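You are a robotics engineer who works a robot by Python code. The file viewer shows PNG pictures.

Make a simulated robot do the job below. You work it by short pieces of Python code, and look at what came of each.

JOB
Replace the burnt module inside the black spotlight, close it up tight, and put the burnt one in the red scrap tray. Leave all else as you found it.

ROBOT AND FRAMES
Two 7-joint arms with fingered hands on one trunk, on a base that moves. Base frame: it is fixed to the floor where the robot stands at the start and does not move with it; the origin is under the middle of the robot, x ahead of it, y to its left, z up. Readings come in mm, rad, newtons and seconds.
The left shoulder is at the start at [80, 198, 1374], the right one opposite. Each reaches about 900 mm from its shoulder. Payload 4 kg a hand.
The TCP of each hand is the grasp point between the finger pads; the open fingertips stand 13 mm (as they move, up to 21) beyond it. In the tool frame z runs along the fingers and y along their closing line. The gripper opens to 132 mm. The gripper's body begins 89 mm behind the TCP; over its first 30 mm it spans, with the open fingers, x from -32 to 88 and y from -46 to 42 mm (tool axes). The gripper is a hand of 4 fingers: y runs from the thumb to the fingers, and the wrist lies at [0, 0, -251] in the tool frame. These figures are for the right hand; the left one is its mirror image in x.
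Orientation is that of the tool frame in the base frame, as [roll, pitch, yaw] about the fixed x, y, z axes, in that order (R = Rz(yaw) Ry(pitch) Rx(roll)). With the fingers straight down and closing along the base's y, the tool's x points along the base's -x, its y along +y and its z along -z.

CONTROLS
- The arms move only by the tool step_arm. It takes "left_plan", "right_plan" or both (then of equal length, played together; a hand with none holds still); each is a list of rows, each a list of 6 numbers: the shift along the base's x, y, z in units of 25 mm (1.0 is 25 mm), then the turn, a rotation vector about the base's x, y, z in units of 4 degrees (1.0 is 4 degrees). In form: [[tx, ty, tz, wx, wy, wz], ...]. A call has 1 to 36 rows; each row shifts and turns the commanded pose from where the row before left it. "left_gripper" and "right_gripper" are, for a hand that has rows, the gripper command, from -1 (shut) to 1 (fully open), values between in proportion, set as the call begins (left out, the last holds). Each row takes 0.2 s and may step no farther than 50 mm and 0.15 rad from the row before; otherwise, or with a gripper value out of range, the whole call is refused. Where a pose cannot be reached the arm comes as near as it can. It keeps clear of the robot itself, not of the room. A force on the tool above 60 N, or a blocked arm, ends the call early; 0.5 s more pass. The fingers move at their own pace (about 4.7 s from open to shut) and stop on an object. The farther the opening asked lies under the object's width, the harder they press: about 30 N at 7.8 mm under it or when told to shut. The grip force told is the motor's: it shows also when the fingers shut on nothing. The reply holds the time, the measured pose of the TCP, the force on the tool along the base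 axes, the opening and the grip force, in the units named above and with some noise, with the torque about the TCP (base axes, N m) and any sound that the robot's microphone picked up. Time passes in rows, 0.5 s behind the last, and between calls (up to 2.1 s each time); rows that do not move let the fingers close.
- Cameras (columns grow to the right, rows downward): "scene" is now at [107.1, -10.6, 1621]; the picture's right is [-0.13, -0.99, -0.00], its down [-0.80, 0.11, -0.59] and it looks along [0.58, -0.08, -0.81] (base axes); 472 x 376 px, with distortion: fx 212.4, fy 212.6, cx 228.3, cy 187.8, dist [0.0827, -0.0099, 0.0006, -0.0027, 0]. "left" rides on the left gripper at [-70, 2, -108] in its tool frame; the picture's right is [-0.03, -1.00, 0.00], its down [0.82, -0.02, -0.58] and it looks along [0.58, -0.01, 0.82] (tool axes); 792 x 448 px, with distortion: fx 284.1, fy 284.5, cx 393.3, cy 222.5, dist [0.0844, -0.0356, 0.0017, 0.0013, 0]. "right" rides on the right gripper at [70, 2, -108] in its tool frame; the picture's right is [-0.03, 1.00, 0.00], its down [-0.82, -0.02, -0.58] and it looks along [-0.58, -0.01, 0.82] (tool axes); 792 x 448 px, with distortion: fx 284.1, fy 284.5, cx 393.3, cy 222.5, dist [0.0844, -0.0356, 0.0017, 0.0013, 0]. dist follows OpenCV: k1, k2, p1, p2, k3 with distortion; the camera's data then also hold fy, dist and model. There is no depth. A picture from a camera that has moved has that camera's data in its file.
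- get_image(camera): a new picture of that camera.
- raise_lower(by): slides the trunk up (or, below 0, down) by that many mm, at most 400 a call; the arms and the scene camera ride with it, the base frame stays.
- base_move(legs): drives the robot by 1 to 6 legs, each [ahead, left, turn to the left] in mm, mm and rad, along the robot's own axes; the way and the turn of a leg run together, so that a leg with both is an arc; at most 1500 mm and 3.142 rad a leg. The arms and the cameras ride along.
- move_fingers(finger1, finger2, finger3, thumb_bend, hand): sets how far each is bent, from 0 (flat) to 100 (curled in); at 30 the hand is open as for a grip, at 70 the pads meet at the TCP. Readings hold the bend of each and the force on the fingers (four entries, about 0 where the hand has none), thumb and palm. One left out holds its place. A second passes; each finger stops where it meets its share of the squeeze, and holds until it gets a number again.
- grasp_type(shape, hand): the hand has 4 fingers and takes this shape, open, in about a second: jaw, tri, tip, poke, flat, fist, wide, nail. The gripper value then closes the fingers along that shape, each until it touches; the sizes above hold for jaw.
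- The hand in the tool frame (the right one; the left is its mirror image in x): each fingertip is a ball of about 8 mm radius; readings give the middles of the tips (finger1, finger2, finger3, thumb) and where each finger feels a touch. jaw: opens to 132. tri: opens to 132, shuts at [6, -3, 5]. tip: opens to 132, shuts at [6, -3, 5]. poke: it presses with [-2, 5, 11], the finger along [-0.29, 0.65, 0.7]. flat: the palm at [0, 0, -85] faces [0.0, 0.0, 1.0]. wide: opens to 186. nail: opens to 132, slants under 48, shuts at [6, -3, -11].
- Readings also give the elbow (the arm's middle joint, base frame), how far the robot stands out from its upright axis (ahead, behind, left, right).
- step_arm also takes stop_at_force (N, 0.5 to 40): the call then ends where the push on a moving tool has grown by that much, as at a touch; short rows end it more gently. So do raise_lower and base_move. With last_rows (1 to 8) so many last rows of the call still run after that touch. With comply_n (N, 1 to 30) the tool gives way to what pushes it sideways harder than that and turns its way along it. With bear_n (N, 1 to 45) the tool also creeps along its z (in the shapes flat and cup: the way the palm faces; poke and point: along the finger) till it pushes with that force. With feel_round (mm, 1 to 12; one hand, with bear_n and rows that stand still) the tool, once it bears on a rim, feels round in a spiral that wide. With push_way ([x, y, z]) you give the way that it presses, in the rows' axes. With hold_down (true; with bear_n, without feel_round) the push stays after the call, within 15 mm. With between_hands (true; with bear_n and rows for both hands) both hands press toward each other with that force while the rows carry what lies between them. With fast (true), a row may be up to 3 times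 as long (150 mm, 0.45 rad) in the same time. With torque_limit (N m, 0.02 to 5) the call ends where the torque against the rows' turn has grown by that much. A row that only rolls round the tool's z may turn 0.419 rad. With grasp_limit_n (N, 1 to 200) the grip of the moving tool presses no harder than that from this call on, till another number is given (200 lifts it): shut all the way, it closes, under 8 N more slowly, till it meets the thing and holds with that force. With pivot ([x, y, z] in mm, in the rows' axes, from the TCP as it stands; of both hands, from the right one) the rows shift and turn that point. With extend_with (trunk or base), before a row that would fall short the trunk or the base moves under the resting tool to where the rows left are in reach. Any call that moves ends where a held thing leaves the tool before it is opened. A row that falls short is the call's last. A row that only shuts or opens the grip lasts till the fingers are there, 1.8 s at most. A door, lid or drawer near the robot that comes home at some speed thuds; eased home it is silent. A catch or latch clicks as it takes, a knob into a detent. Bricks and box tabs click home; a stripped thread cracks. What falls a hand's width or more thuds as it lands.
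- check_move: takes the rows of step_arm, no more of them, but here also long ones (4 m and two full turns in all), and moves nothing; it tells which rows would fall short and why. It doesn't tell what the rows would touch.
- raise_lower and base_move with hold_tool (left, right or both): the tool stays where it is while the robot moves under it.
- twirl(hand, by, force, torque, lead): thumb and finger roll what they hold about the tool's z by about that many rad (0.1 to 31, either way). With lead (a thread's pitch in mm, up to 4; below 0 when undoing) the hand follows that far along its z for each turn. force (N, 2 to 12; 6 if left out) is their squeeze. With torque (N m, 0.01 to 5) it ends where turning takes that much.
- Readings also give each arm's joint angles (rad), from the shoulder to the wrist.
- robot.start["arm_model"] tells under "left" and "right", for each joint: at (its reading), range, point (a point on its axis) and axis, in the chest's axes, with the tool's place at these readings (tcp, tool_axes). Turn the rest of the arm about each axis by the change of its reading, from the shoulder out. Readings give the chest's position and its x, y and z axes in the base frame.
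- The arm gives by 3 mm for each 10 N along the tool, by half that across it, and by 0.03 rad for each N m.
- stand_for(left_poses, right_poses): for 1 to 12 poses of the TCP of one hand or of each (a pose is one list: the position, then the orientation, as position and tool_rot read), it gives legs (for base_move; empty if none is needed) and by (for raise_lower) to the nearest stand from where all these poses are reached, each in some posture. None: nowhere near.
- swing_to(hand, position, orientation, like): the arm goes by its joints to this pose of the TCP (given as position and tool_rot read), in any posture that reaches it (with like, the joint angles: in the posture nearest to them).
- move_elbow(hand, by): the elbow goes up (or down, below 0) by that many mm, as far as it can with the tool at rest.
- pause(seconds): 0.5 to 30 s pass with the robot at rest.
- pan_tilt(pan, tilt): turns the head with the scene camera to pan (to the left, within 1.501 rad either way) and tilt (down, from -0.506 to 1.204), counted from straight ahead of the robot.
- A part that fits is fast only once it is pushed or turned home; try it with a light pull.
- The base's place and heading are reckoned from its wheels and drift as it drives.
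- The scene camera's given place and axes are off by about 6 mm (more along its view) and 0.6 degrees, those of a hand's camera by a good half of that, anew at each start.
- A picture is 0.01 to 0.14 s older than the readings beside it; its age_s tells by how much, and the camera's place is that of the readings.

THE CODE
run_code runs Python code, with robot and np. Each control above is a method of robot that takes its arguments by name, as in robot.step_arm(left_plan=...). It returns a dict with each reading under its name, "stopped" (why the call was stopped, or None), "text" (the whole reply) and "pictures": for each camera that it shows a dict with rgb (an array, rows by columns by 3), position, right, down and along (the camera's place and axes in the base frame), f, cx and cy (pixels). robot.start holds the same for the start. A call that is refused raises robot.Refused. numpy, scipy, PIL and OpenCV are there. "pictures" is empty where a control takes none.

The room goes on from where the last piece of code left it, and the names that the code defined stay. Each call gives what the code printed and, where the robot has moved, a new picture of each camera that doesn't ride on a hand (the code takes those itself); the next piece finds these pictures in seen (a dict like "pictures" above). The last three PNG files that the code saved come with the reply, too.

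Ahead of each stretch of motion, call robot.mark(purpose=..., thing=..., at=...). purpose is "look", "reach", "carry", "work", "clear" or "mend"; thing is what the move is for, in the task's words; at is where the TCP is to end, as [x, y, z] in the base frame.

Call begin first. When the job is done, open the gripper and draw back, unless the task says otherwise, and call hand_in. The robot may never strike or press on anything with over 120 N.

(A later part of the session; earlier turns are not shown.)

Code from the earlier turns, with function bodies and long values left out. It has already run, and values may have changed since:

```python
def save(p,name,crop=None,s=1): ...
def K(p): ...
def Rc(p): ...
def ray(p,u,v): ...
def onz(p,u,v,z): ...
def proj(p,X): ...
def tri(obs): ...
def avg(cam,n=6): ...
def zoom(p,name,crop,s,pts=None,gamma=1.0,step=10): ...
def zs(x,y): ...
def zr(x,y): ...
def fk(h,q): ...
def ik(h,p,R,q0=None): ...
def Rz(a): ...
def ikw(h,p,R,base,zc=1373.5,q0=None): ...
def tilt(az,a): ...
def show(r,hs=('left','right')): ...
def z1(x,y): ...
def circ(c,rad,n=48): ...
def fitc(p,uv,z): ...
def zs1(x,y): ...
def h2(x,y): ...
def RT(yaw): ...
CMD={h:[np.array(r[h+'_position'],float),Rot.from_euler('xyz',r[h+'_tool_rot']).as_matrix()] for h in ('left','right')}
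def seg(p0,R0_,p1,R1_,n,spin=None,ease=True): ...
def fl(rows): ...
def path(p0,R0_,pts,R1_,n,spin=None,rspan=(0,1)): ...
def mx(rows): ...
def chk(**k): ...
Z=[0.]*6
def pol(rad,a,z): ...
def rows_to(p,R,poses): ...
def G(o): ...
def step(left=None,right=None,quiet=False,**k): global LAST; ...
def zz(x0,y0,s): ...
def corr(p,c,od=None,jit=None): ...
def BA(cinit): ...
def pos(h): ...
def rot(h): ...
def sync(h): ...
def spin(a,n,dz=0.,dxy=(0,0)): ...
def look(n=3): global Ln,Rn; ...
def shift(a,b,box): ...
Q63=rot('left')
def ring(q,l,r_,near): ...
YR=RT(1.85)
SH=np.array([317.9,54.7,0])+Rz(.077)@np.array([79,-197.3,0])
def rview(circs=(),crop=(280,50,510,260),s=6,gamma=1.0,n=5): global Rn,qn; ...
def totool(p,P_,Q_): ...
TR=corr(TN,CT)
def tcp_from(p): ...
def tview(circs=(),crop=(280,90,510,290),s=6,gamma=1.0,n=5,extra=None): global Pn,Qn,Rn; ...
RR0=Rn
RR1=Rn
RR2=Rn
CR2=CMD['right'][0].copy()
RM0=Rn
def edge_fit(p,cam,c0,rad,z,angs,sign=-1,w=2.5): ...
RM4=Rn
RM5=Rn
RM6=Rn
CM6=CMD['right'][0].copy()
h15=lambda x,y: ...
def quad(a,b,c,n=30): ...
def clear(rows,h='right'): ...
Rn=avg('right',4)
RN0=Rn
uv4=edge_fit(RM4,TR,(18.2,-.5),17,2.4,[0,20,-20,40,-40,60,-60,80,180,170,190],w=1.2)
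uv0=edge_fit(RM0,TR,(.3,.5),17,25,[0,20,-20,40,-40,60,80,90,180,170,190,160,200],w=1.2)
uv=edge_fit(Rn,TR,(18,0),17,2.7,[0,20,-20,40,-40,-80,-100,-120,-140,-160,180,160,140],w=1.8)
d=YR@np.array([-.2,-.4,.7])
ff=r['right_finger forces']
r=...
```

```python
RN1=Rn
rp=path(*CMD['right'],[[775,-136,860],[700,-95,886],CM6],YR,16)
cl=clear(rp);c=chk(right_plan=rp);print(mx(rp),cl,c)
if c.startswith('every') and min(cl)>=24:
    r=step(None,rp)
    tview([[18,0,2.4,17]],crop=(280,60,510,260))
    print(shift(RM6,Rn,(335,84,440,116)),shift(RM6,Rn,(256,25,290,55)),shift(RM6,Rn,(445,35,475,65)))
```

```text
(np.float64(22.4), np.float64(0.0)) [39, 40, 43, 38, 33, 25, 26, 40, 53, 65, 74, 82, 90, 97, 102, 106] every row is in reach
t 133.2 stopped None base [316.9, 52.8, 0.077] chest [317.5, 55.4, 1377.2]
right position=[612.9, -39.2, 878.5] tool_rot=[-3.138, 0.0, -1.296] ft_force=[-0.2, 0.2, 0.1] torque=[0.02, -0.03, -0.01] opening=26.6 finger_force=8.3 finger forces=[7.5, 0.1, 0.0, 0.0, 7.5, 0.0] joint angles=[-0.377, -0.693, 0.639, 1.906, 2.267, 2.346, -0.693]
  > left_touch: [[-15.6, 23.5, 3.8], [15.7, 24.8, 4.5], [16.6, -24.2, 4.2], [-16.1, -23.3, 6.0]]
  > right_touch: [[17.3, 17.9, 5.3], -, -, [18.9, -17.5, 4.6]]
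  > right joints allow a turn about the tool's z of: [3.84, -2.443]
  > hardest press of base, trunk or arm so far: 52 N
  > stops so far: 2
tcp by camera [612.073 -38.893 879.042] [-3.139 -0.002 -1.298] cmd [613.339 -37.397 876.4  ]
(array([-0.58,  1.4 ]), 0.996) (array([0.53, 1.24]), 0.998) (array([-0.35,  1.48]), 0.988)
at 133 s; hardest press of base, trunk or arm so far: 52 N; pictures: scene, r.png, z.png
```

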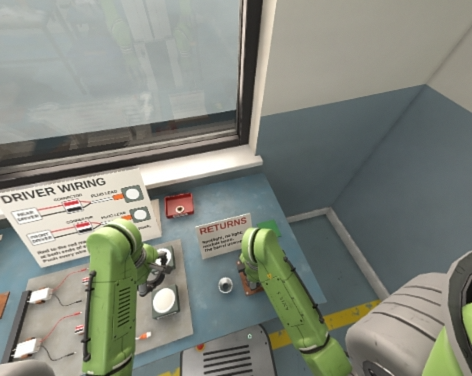

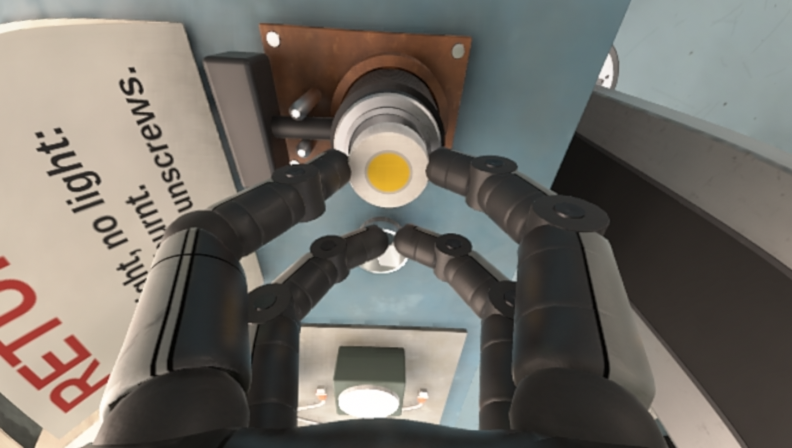

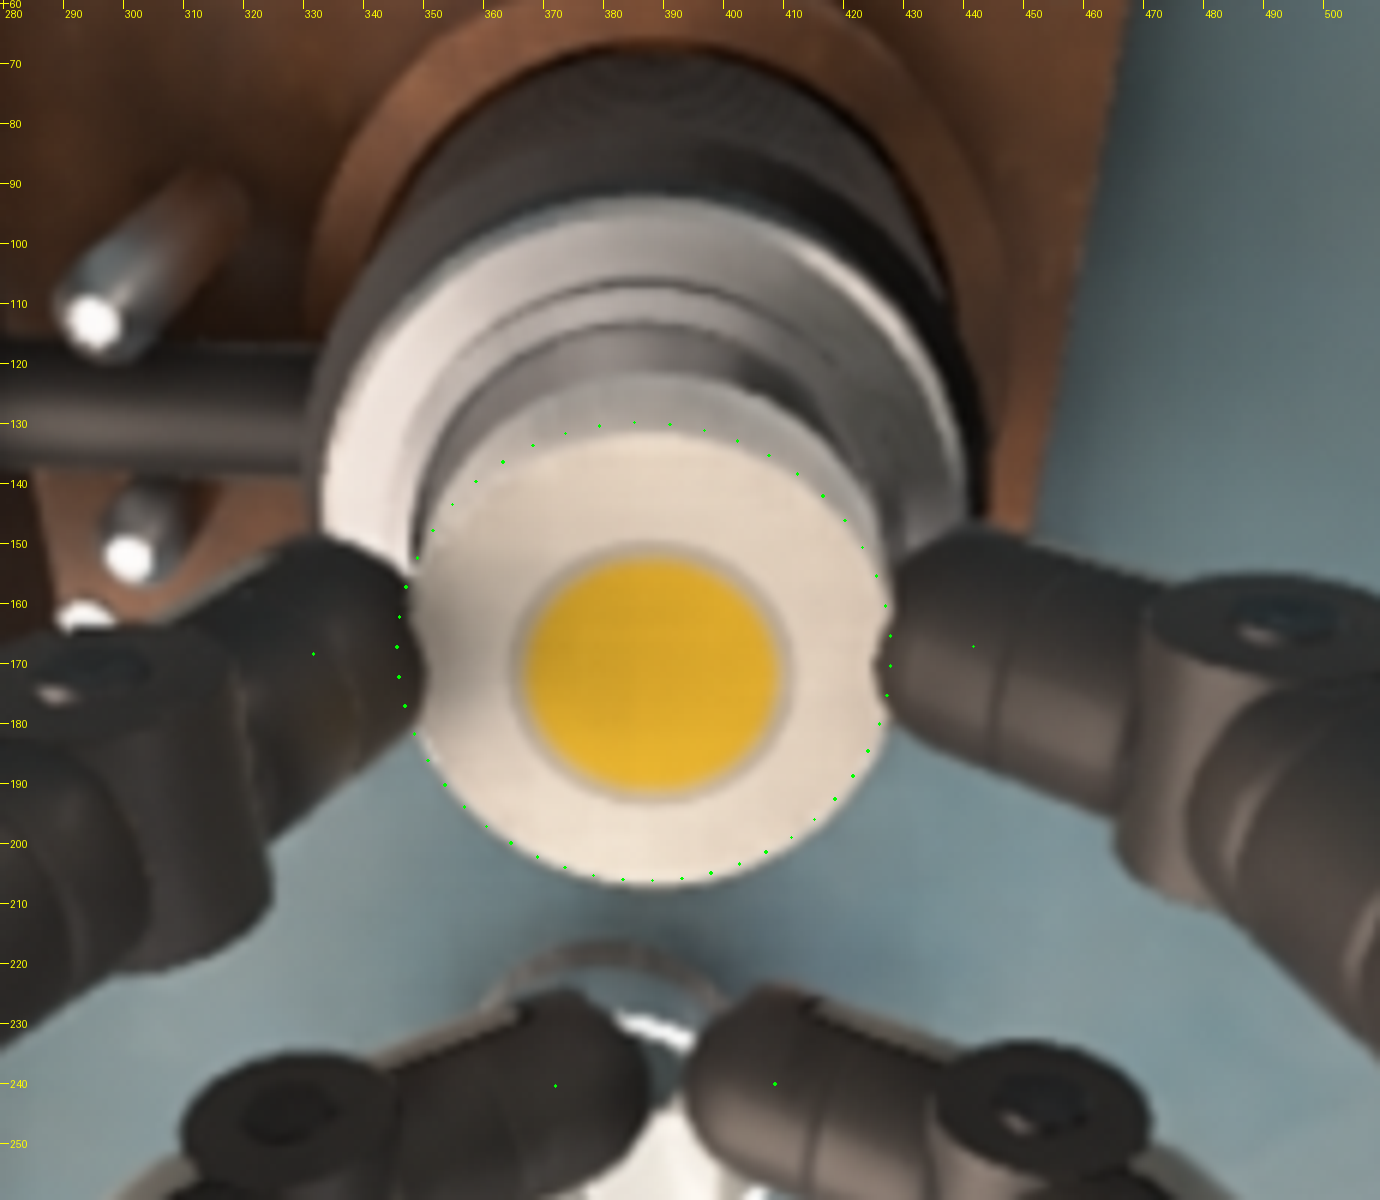

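```python
d=YR@np.array([-.3,-.8,4])
r=step(None,fl([list(d/50)+[0,0,0]]*2)+spin(0,10,-9),stop_at_force=2.5)
tview([[18,0,2.4,17]],crop=(280,60,510,260))
print(shift(RM5,Rn,(335,88,440,116)),shift(RM5,Rn,(250,25,284,55)),shift(RM5,Rn,(448,37,478,67)))
```

```text
t 136.2 stopped stopped in row 12 (right hand): the force on the tool changed by as much as was asked; the commanded pose now lies on the row's line, as far along as the tool got base [316.9, 52.8, 0.077] chest [317.6, 55.4, 1377.2]
right position=[612.7, -37.2, 865.6] tool_rot=[-3.138, -0.002, -1.296] ft_force=[0.2, 0.7, 1.7] torque=[-0.05, 0.03, 0.01] opening=26.6 finger_force=8.6 finger forces=[8.4, 0.0, 0.1, 0.1, 8.2, 0.0] joint angles=[-0.382, -0.675, 0.602, 1.895, 2.3, 2.295, -0.656]
  > left_touch: [[-16.5, 23.5, 2.7], [16.3, 25.2, 4.2], [16.0, -24.3, 3.6], [-16.0, -22.5, 5.0]]
  > right_touch: [[18.3, 17.7, 6.4], -, -, [19.4, -17.2, 5.3]]
  > right joints allow a turn about the tool's z of: [3.665, -2.443]
  > hardest press of base, trunk or arm so far: 52 N
  > stops so far: 2
  > stopped in row 12 (right hand): the force on the tool changed by as much as was asked; the commanded pose now lies on the row's line, as far along as the tool got
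tcp by camera [611.719 -37.982 867.929] [-3.14  -0.002 -1.297] cmd [612.7 -37.2 865.6]
(array([0.3 , 0.19]), 0.997) (array([ 0.26, -0.11]), 0.998) (array([0.49, 0.08]), 0.989)
at 136 s; hardest press of base, trunk or arm so far: 52 N; pictures: scene, r.png, z.png
```

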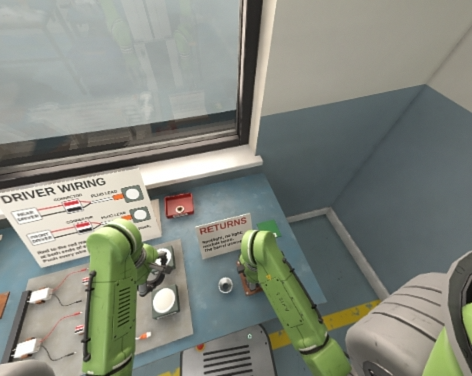

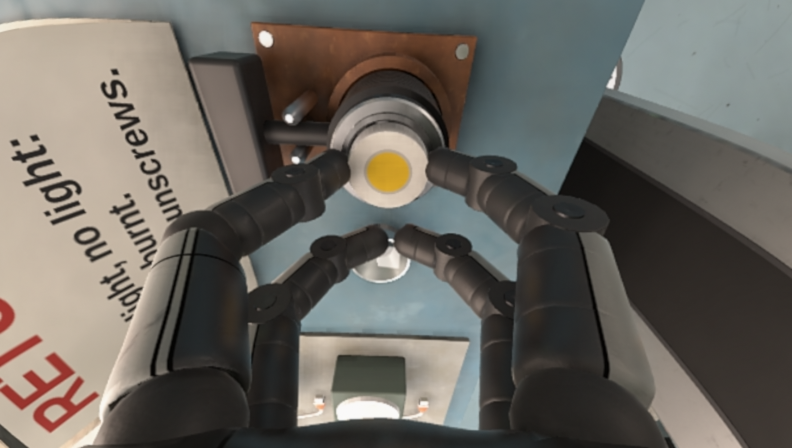

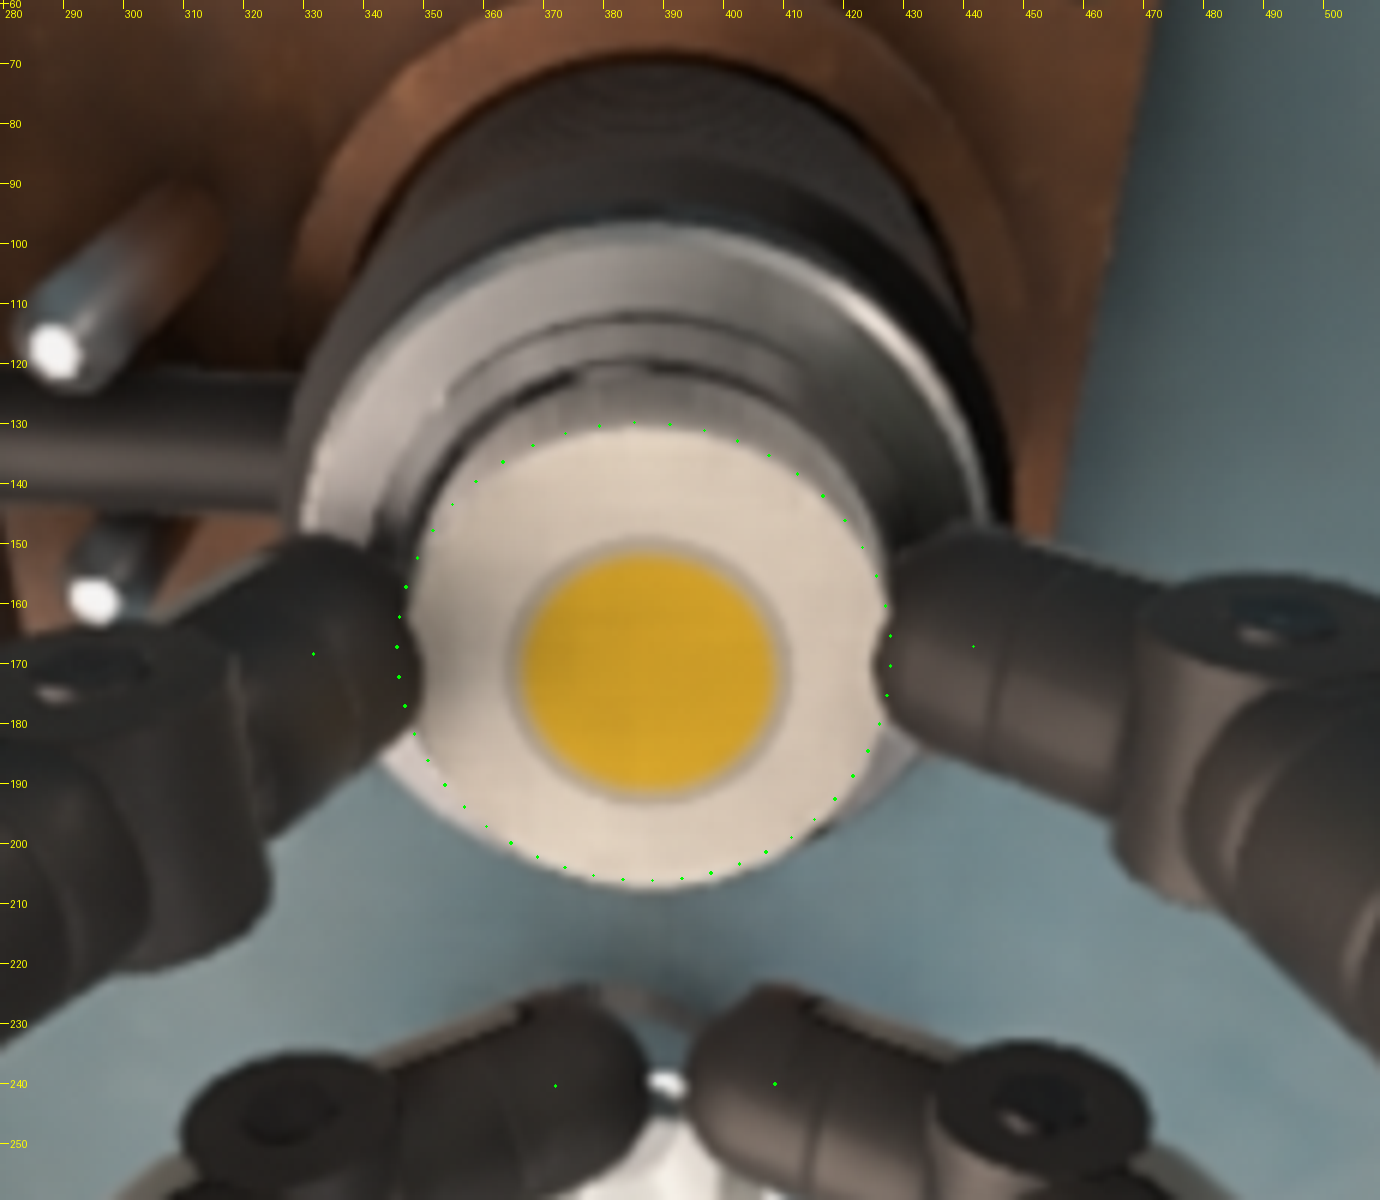

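```python
robot.mark(purpose='clear',thing='new module',at=[612,-36,890])
r=step(None,[Z],right_gripper=G(52))
tview([[18,0,2.4,17]],crop=(280,60,510,260));RN4=Rn
uv=edge_fit(Rn,TR,(18,0),17,2.4,[0,20,-20,40,-40,60,-60,80,180,170,190],w=1.2)
print('new',fitc(TR,uv,2.4),'burnt',fitc(TR,uv4,2.4),shift(RM4,Rn,(335,88,440,116)))
```

```text
t 137.9 stopped None base [316.9, 52.8, 0.077] chest [317.4, 55.5, 1377.2]
right position=[612.4, -37.1, 865.3] tool_rot=[-3.138, 0.0, -1.296] ft_force=[-0.2, 0.1, 0.3] torque=[-0.01, -0.01, -0.01] opening=52.2 finger_force=0.2 finger forces=[0.1, 0.0, 0.0, 0.0, 0.0, 0.1] joint angles=[-0.382, -0.675, 0.6, 1.897, 2.304, 2.292, -0.654]
  > left_mean force: [-0.04, -0.23, -0.74]
  > left_touch: [[-16.1, 24.5, 3.9], [15.3, 24.7, 4.1], [16.1, -24.3, 3.3], [-16.7, -23.6, 4.9]]
  > right_mean force: [0.3, -0.13, 0.65]
  > right joints allow a turn about the tool's z of: [3.665, -2.443]
  > hardest press of base, trunk or arm so far: 52 N
  > stops so far: 2
tcp by camera [611.317 -37.877 867.589] [-3.14  -0.001 -1.297] cmd [612.7 -37.2 865.6]
new (array([17.9, -0.2]), np.float64(17.0), np.float64(0.13)) burnt (array([18.3, -0.4]), np.float64(17.1), np.float64(0.22)) (array([0.08, 0.15]), 0.997)
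at 138 s; hardest press of base, trunk or arm so far: 52 N; pictures: scene, r.png, z.png
```

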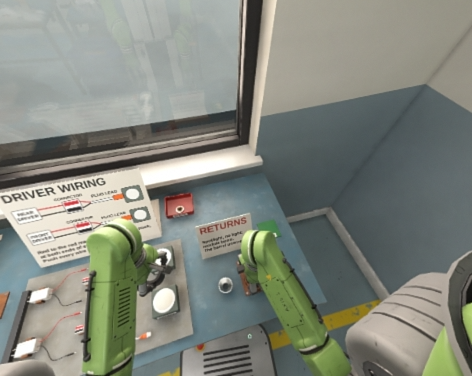

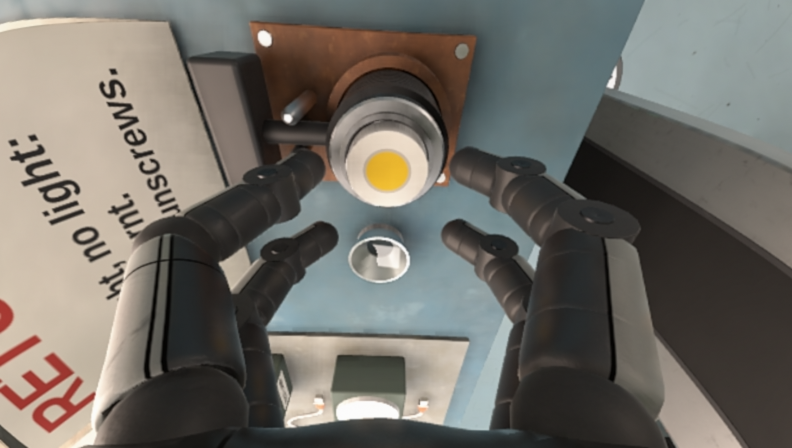

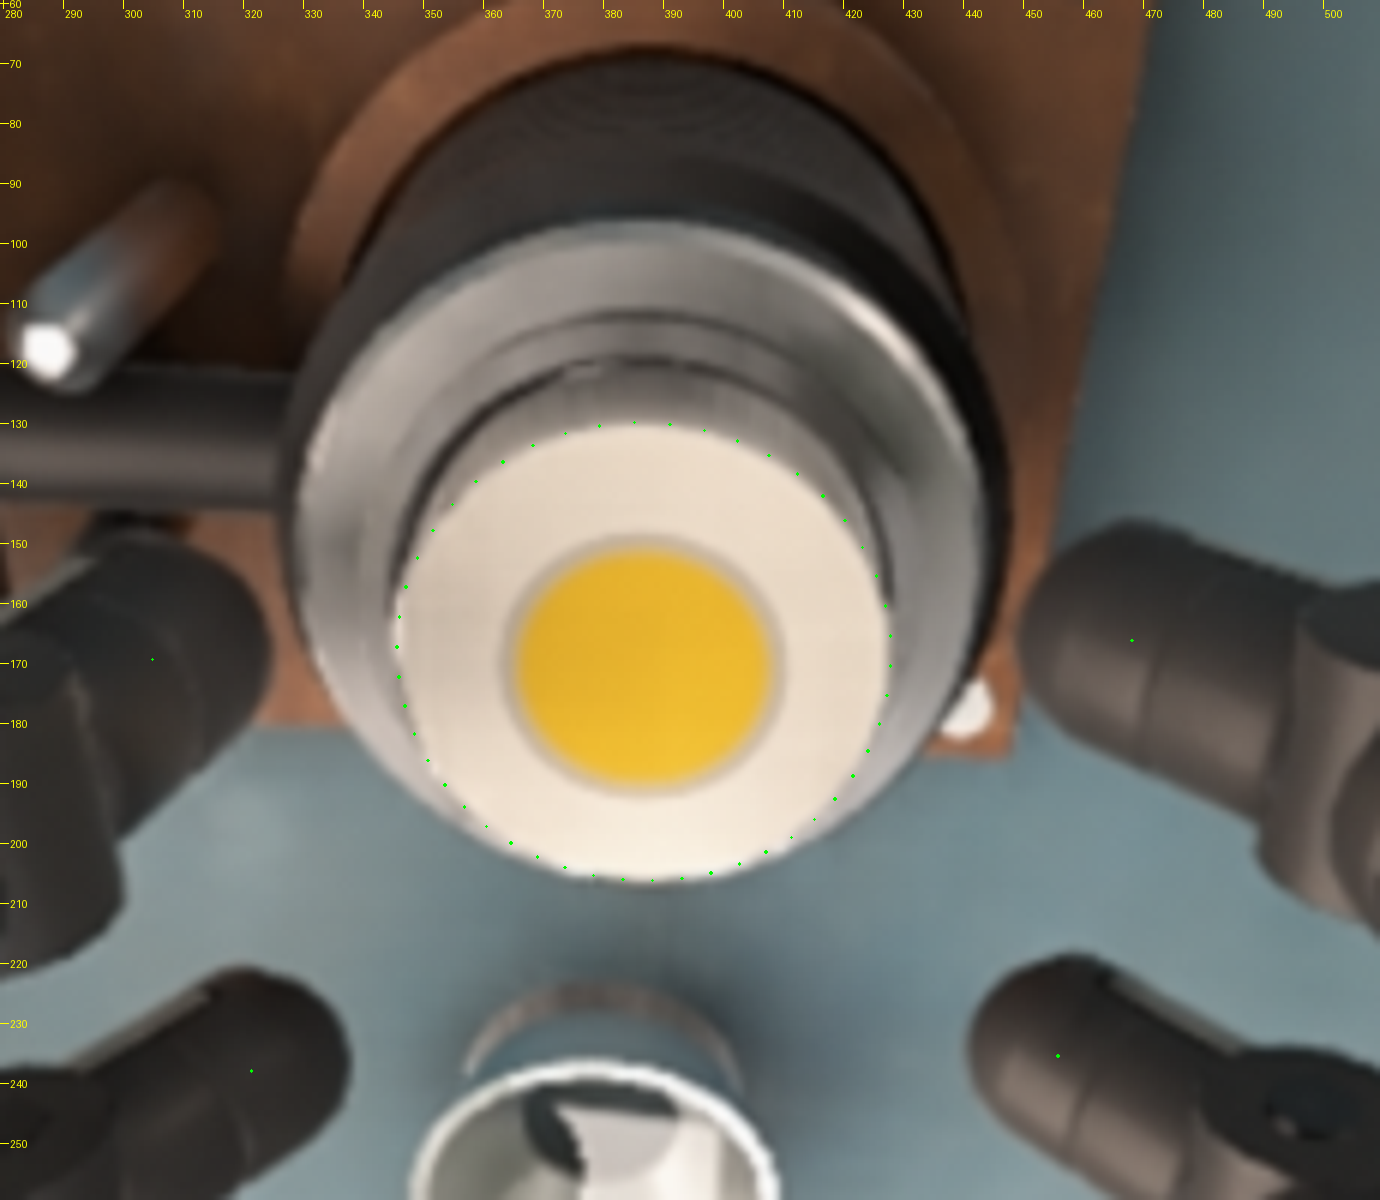

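```python
robot.mark(purpose='reach',thing='reflector',at=[599.7,51,801.5])
rp=path(*CMD['right'],[[608,-15,874],[600.5,45,856],[599.7,51,828]],YR,10)
r=step(None,rp,right_gripper=G(57),quiet=True);print(r['stopped'],pos('right'))
Rn=avg('right',3)
uv=edge_fit(Rn,TR,(0,0),24.6,26,[60,90,120,150,180,-150,-120,-90,-60],w=3.5);c_,rad,sd=fitc(TR,uv,26);print(c_,rad,sd)
zoom(Rn,'a.png',(280,90,510,290),4,pts=uv)
if sd<0.6 and np.linalg.norm(c_)<3:
    d=YR@np.array([c_[0]*.7,c_[1]-.3,26.8])
    r=step(None,path(*CMD['right'],[CMD['right'][0]+d],YR,5),stop_at_force=2.5)
tview([[0,0,-1,24.6]])
```

```text
None [599.5  51.  829. ]
[0.9 0.8] 24.7 0.05
t 142.1 stopped None base [316.9, 52.8, 0.077] chest [317.7, 55.7, 1377.2]
right position=[599.5, 50.7, 801.6] tool_rot=[-3.142, -0.004, -1.287] ft_force=[0.1, 0.2, 0.1] torque=[-0.02, 0.01, -0.02] opening=56.3 finger_force=0.0 finger forces=[0.0, 0.0, 0.0, 0.0, 0.0, 0.0] joint angles=[-0.709, -0.443, 0.407, 1.714, 2.44, 2.066, -0.199]
  > left_touch: [[-15.5, 23.7, 4.4], [16.5, 24.8, 5.4], [16.2, -24.4, 3.9], [-16.2, -23.3, 4.4]]
  > right joints allow a turn about the tool's z of: [3.142, -2.793]
  > hardest press of base, trunk or arm so far: 52 N
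  > stops so far: 2
tcp by camera [598.741  50.884 802.958] [ 3.141 -0.005 -1.288] cmd [599.393  50.257 801.2  ]
at 142 s; hardest press of base, trunk or arm so far: 52 N; pictures: scene, a.png, r.png, z.png
```

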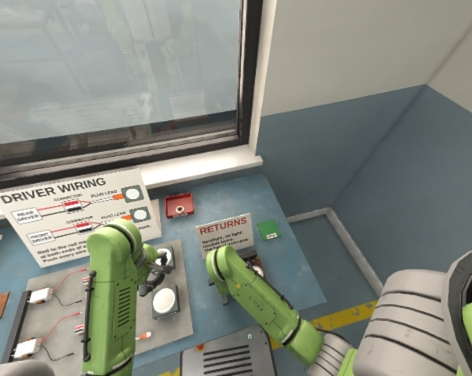

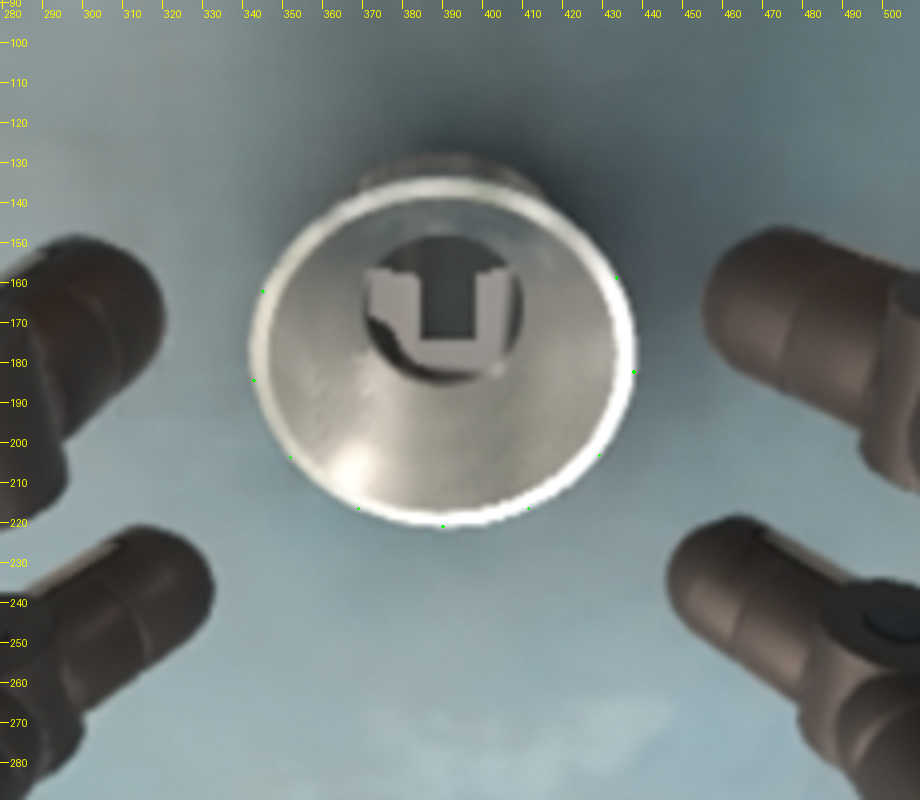

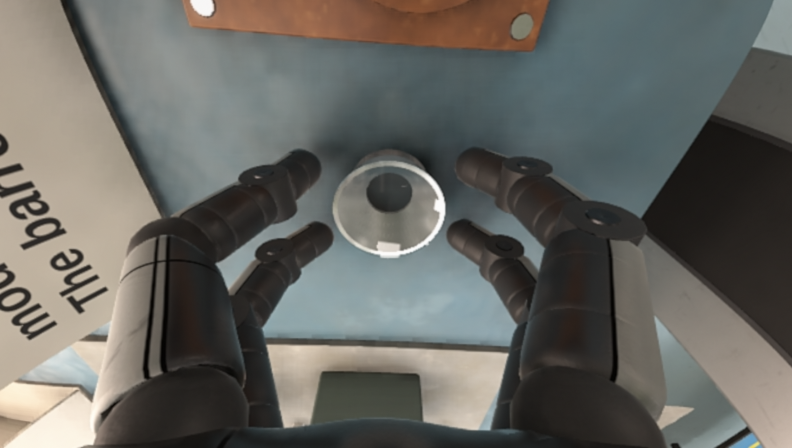

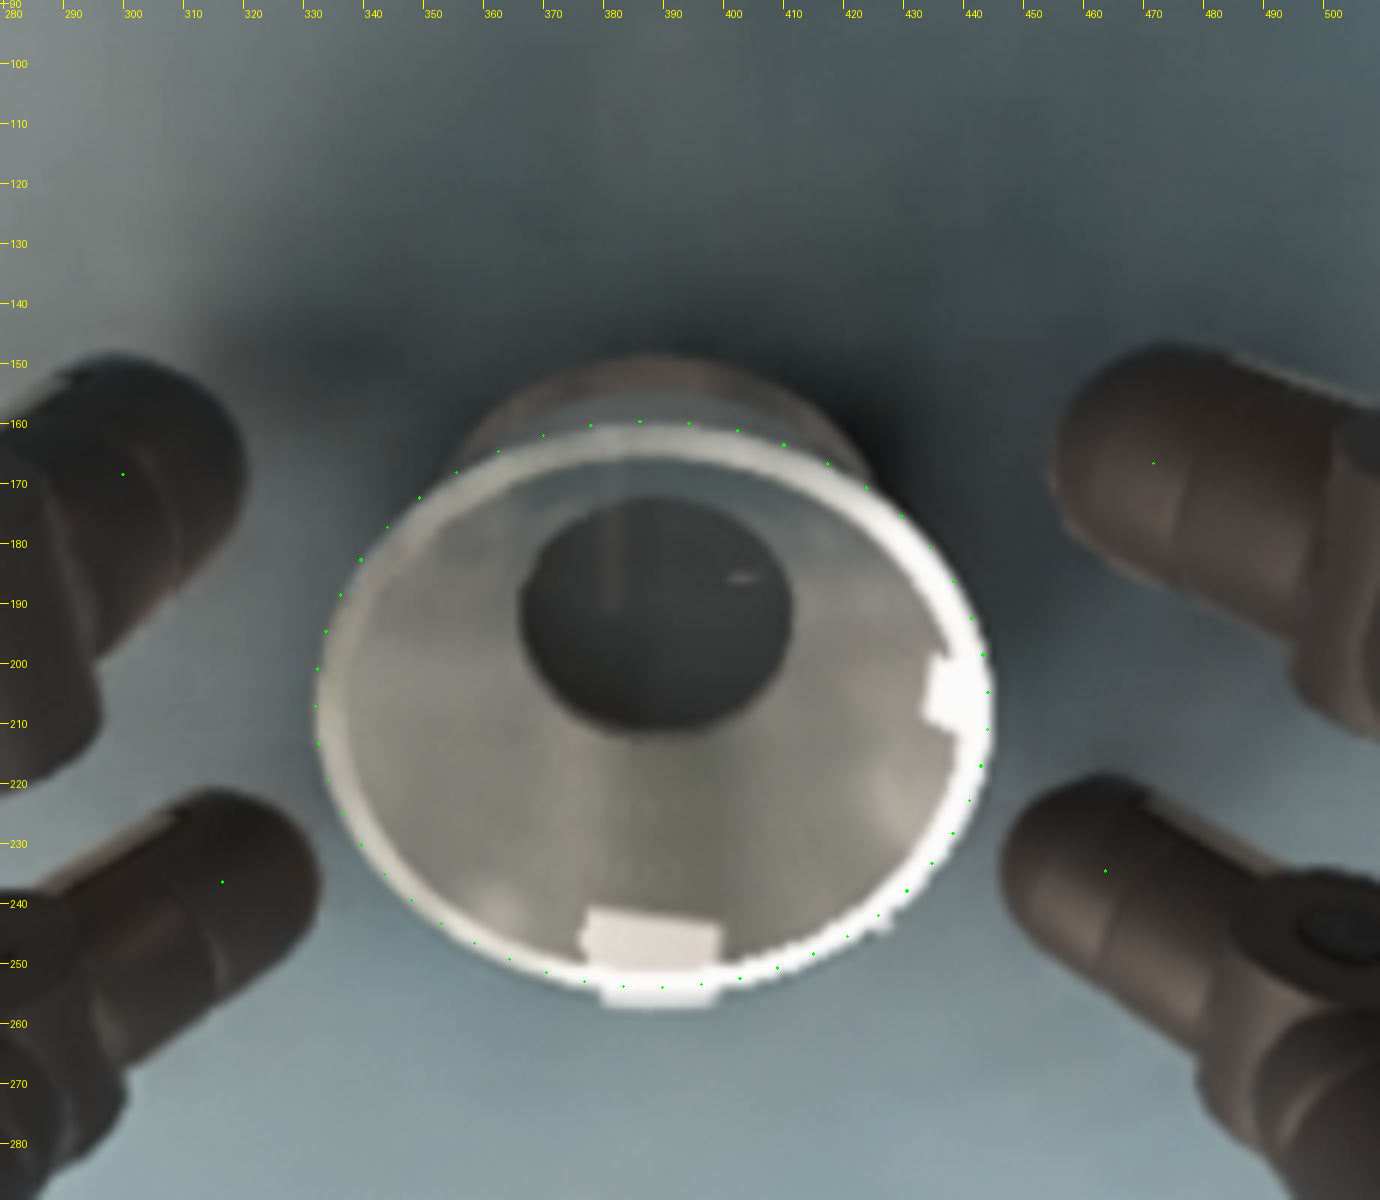

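```python
r=step(None,[Z]*3,right_gripper=-1,grasp_limit_n=8,quiet=True);ff=r['right_finger forces'];print(r['right_opening'],ff)
Rg=avg('right',3);print(shift(RR1,Rg,(350,235,430,260)))
if min(ff[0],ff[1],ff[2],ff[4])>2.5:
    robot.mark(purpose='carry',thing='reflector',at=[618,-54.5,879])
    rp=path(*CMD['right'],[[600.5,47,860],[607,15,898],CR2],YR,14)
    r=step(None,rp)
tview([[0,0,-1,24.6]])
print('neck',shift(RR2,Rn,(350,108,432,132)),'screws',shift(RR2,Rn,(278,48,308,78)),shift(RR2,Rn,(435,60,465,90)),'cup',shift(RR2,Rn,(350,235,430,260)))
```

```text
27.0 [4.5, 5.1, 4.7, 0.0, 4.8, 0.1]
(array([-0.15,  1.03]), 0.693)
t 148.0 stopped None base [316.9, 52.8, 0.077] chest [317.5, 55.4, 1377.2]
right position=[618.0, -54.2, 902.7] tool_rot=[-3.142, -0.004, -1.287] ft_force=[-0.7, 0.3, -0.3] torque=[0.01, 0.02, -0.02] opening=26.5 finger_force=6.8 finger forces=[5.1, 5.8, 5.5, 0.1, 6.2, 0.0] joint angles=[-0.302, -0.752, 0.759, 1.902, 2.187, 2.457, -0.859]
  > left_touch: [[-16.4, 24.1, 3.8], [15.8, 24.8, 4.7], [16.5, -23.8, 4.2], [-17.0, -23.3, 5.6]]
  > right_touch: [[15.9, 17.1, 3.1], [-14.3, 17.7, 4.3], [-15.0, -16.2, 3.0], [13.2, -17.8, 1.8]]
  > right joints allow a turn about the tool's z of: [4.189, -2.269]
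  > hardest press of base, trunk or arm so far: 52 N
  > stops so far: 2
tcp by camera [618.058 -54.617 904.08 ] [-3.141 -0.003 -1.288] cmd [618.32  -54.702 902.   ]
neck (array([-0.64,  0.37]), 0.995) screws (array([1.06, 0.57]), 0.989) (array([-0.34,  0.98]), 0.973) cup (array([-0.64,  1.15]), 0.971)
at 148 s; hardest press of base, trunk or arm so far: 52 N; pictures: scene, r.png, z.png
```

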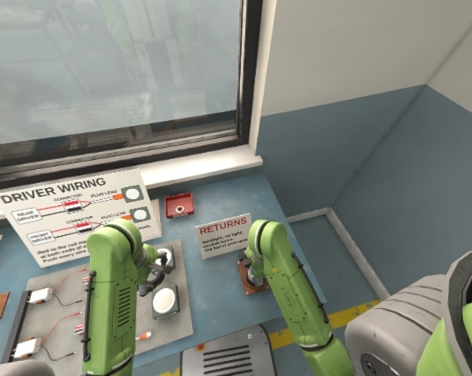

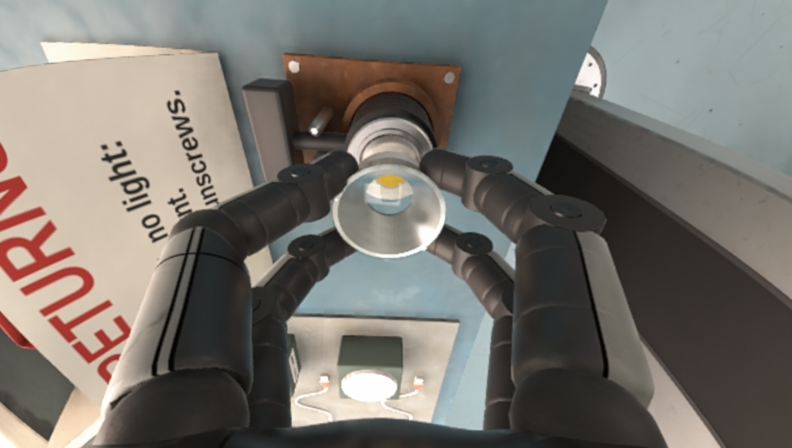

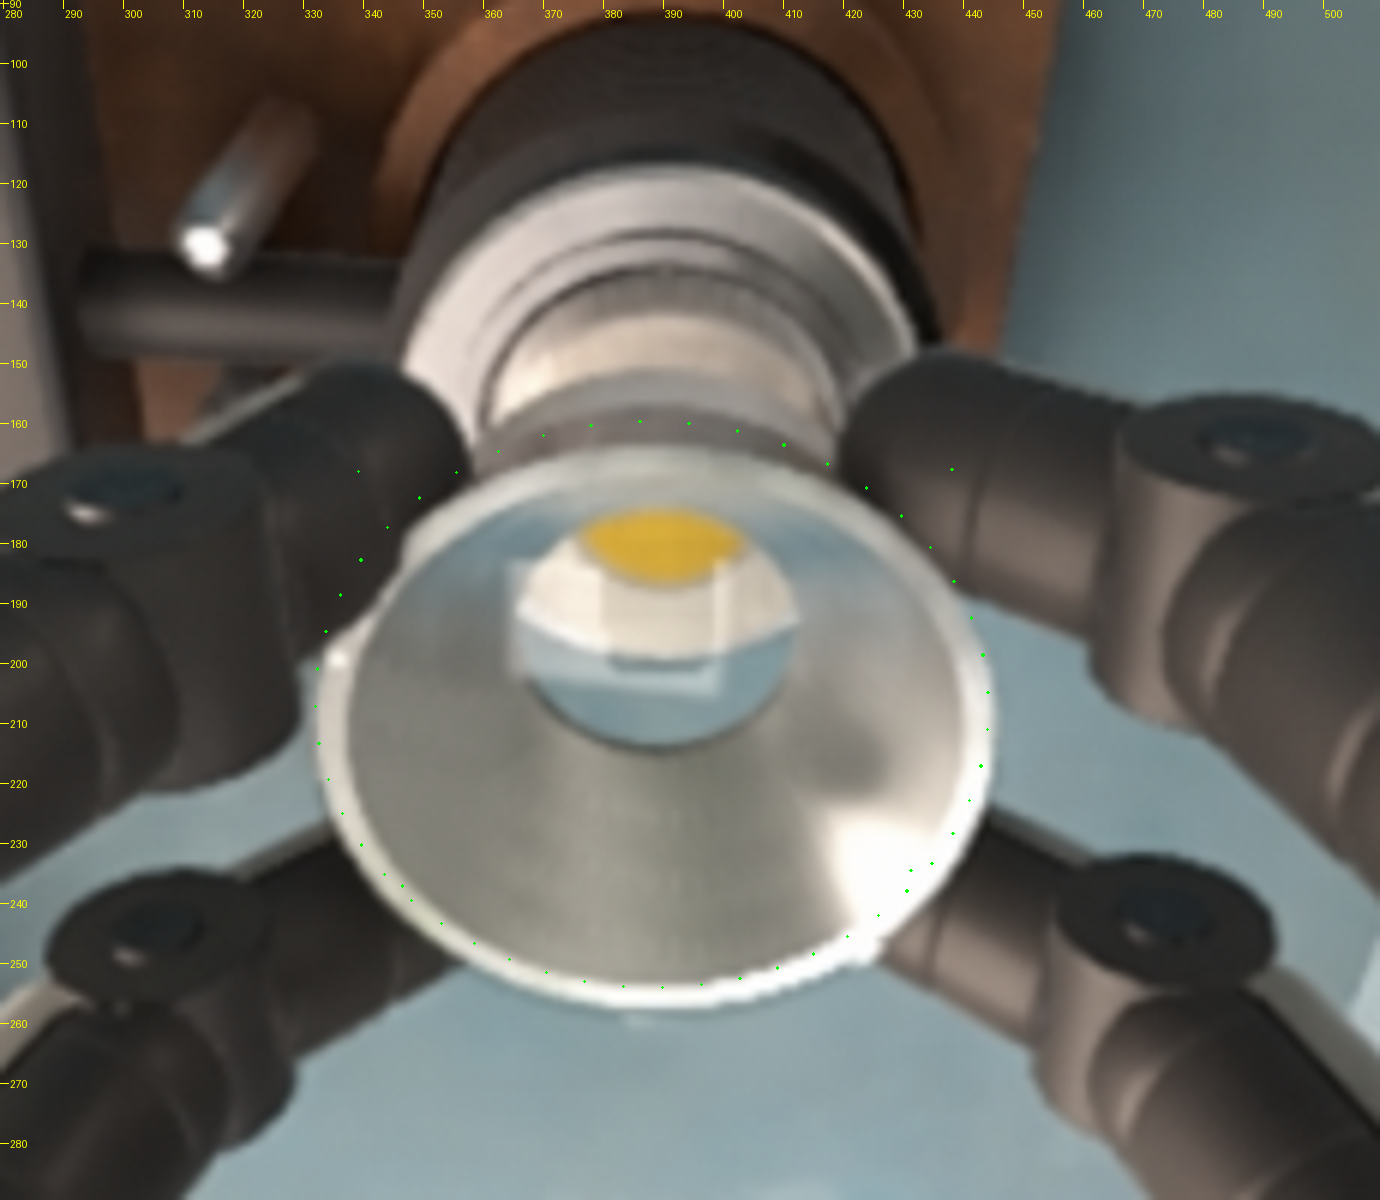

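```python
r=step(None,spin(0,3,-14)+spin(0,12,-12),stop_at_force=2.5)
tview([[0,0,-1,24.6]])
print('neck',shift(RR1,Rn,(360,122,420,146)),'screws',shift(RR1,Rn,(268,56,298,84)),shift(RR1,Rn,(440,68,470,98)),'cup',shift(RR1,Rn,(350,235,430,260)))
```

```text
t 151.7 stopped stopped in row 15 (right hand): the force on the tool changed by as much as was asked; the commanded pose now lies on the row's line, as far along as the tool got base [316.9, 52.8, 0.077] chest [317.3, 55.5, 1377.2]
right position=[619.6, -55.2, 876.9] tool_rot=[3.14, -0.004, -1.287] ft_force=[0.0, -1.0, 1.6] torque=[0.01, 0.02, -0.03] opening=25.3 finger_force=8.1 finger forces=[6.8, 6.7, 6.8, 0.0, 6.3, 0.1] joint angles=[-0.3, -0.707, 0.661, 1.892, 2.267, 2.344, -0.78]
  > left_touch: [[-15.9, 23.9, 3.7], [15.3, 25.0, 5.2], [16.0, -24.4, 4.2], [-17.0, -23.5, 4.9]]
  > right_touch: [[15.1, 16.8, 4.3], [-14.0, 17.2, 3.7], [-15.8, -16.1, 3.0], [15.2, -16.4, 1.7]]
  > right joints allow a turn about the tool's z of: [3.84, -2.443]
  > hardest press of base, trunk or arm so far: 52 N
  > stops so far: 2
  > stopped in row 15 (right hand): the force on the tool changed by as much as was asked; the commanded pose now lies on the row's line, as far along as the tool got
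tcp by camera [617.93  -55.464 879.017] [-3.141 -0.003 -1.288] cmd [619.6 -55.2 876.9]
neck (array([0.36, 2.77]), 0.988) screws (array([0.91, 2.27]), 0.993) (array([1.48, 2.56]), 0.967) cup (array([-0.55,  1.46]), 0.986)
at 152 s; hardest press of base, trunk or arm so far: 52 N; pictures: scene, r.png, z.png
```

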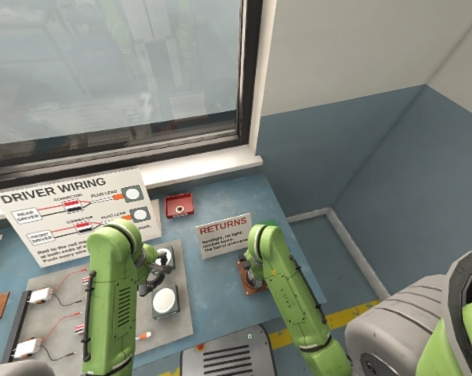

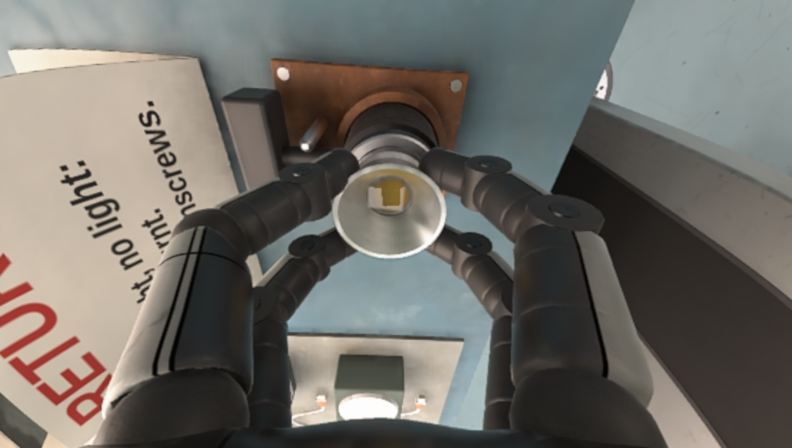

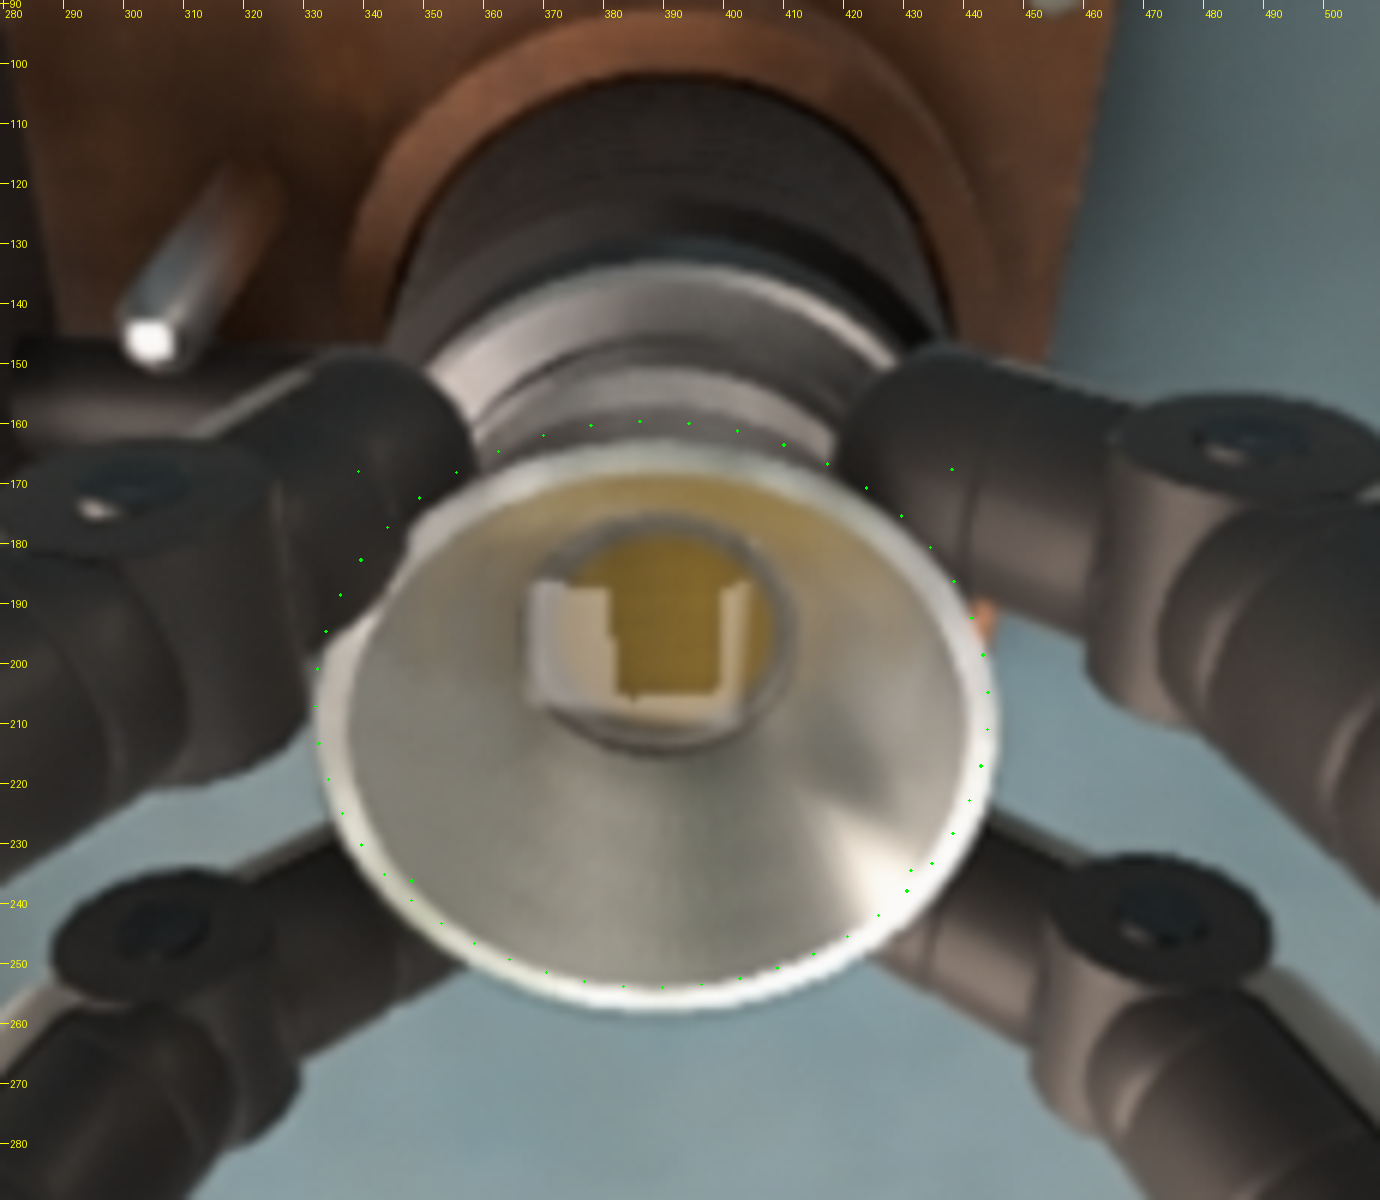

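```python
robot.mark(purpose='clear',thing='reflector',at=[770,-330,930])
r=step(None,[Z],right_gripper=G(57),quiet=True);print(r['right_opening'],r['right_finger forces'])
tview([[0,0,-1,24.6]])
print('neck',shift(RR0,Rn,(360,122,420,146)),'cup',shift(RR0,Rn,(350,235,430,260)))
rp=path(*CMD['right'],[[620,-56,905],[722,-112,928],[792,-220,930],[770,-330,930]],RT(2.07),20,rspan=(.3,1))+[Z]*4
lp=[Z]*10+path(*CMD['left'],[[617.5,-54,945.3]],Q63,14)
print(mx(rp),mx(lp),clear(rp));print(chk(left_plan=lp+fl(spin(0,4,-68)),right_plan=rp+[Z]*4))
p=CMD['right'][0].copy();o=[]
for a in rp[:20]:
    p=p+25*np.array(a[:3]);v=p-SH;o.append((int(np.hypot(*v[:2])),round(float(.077-np.arctan2(v[1],v[0])),2)))
print(o)
```

```text
56.6 [0.0, 0.1, 0.0, 0.0, 0.0, 0.1]
tcp by camera [618.109 -55.464 878.704] [-3.14  -0.003 -1.288] cmd [619.6 -55.2 876.9]
neck (array([0.17, 3.37]), 0.978) cup (array([-0.12,  4.04]), 0.986)
(np.float64(29.7), np.float64(0.02)) (np.float64(29.5), np.float64(0.0)) [109, 116, 118, 114, 104, 91, 74, 59, 52, 55, 71, 92, 113, 133, 152, 171, 187, 202, 215, 225, 225, 225, 225, 225]
every row is in reach
[(222, -0.29), (222, -0.29), (224, -0.28), (231, -0.25), (245, -0.2), (265, -0.13), (289, -0.06), (309, -0.01), (325, 0.05), (344, 0.11), (362, 0.17), (377, 0.22), (387, 0.28), (392, 0.33), (397, 0.38), (401, 0.43), (404, 0.47), (405, 0.51), (406, 0.55), (407, 0.57)]
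at 153 s; hardest press of base, trunk or arm so far: 52 N; pictures: scene, r.png, z.png
```

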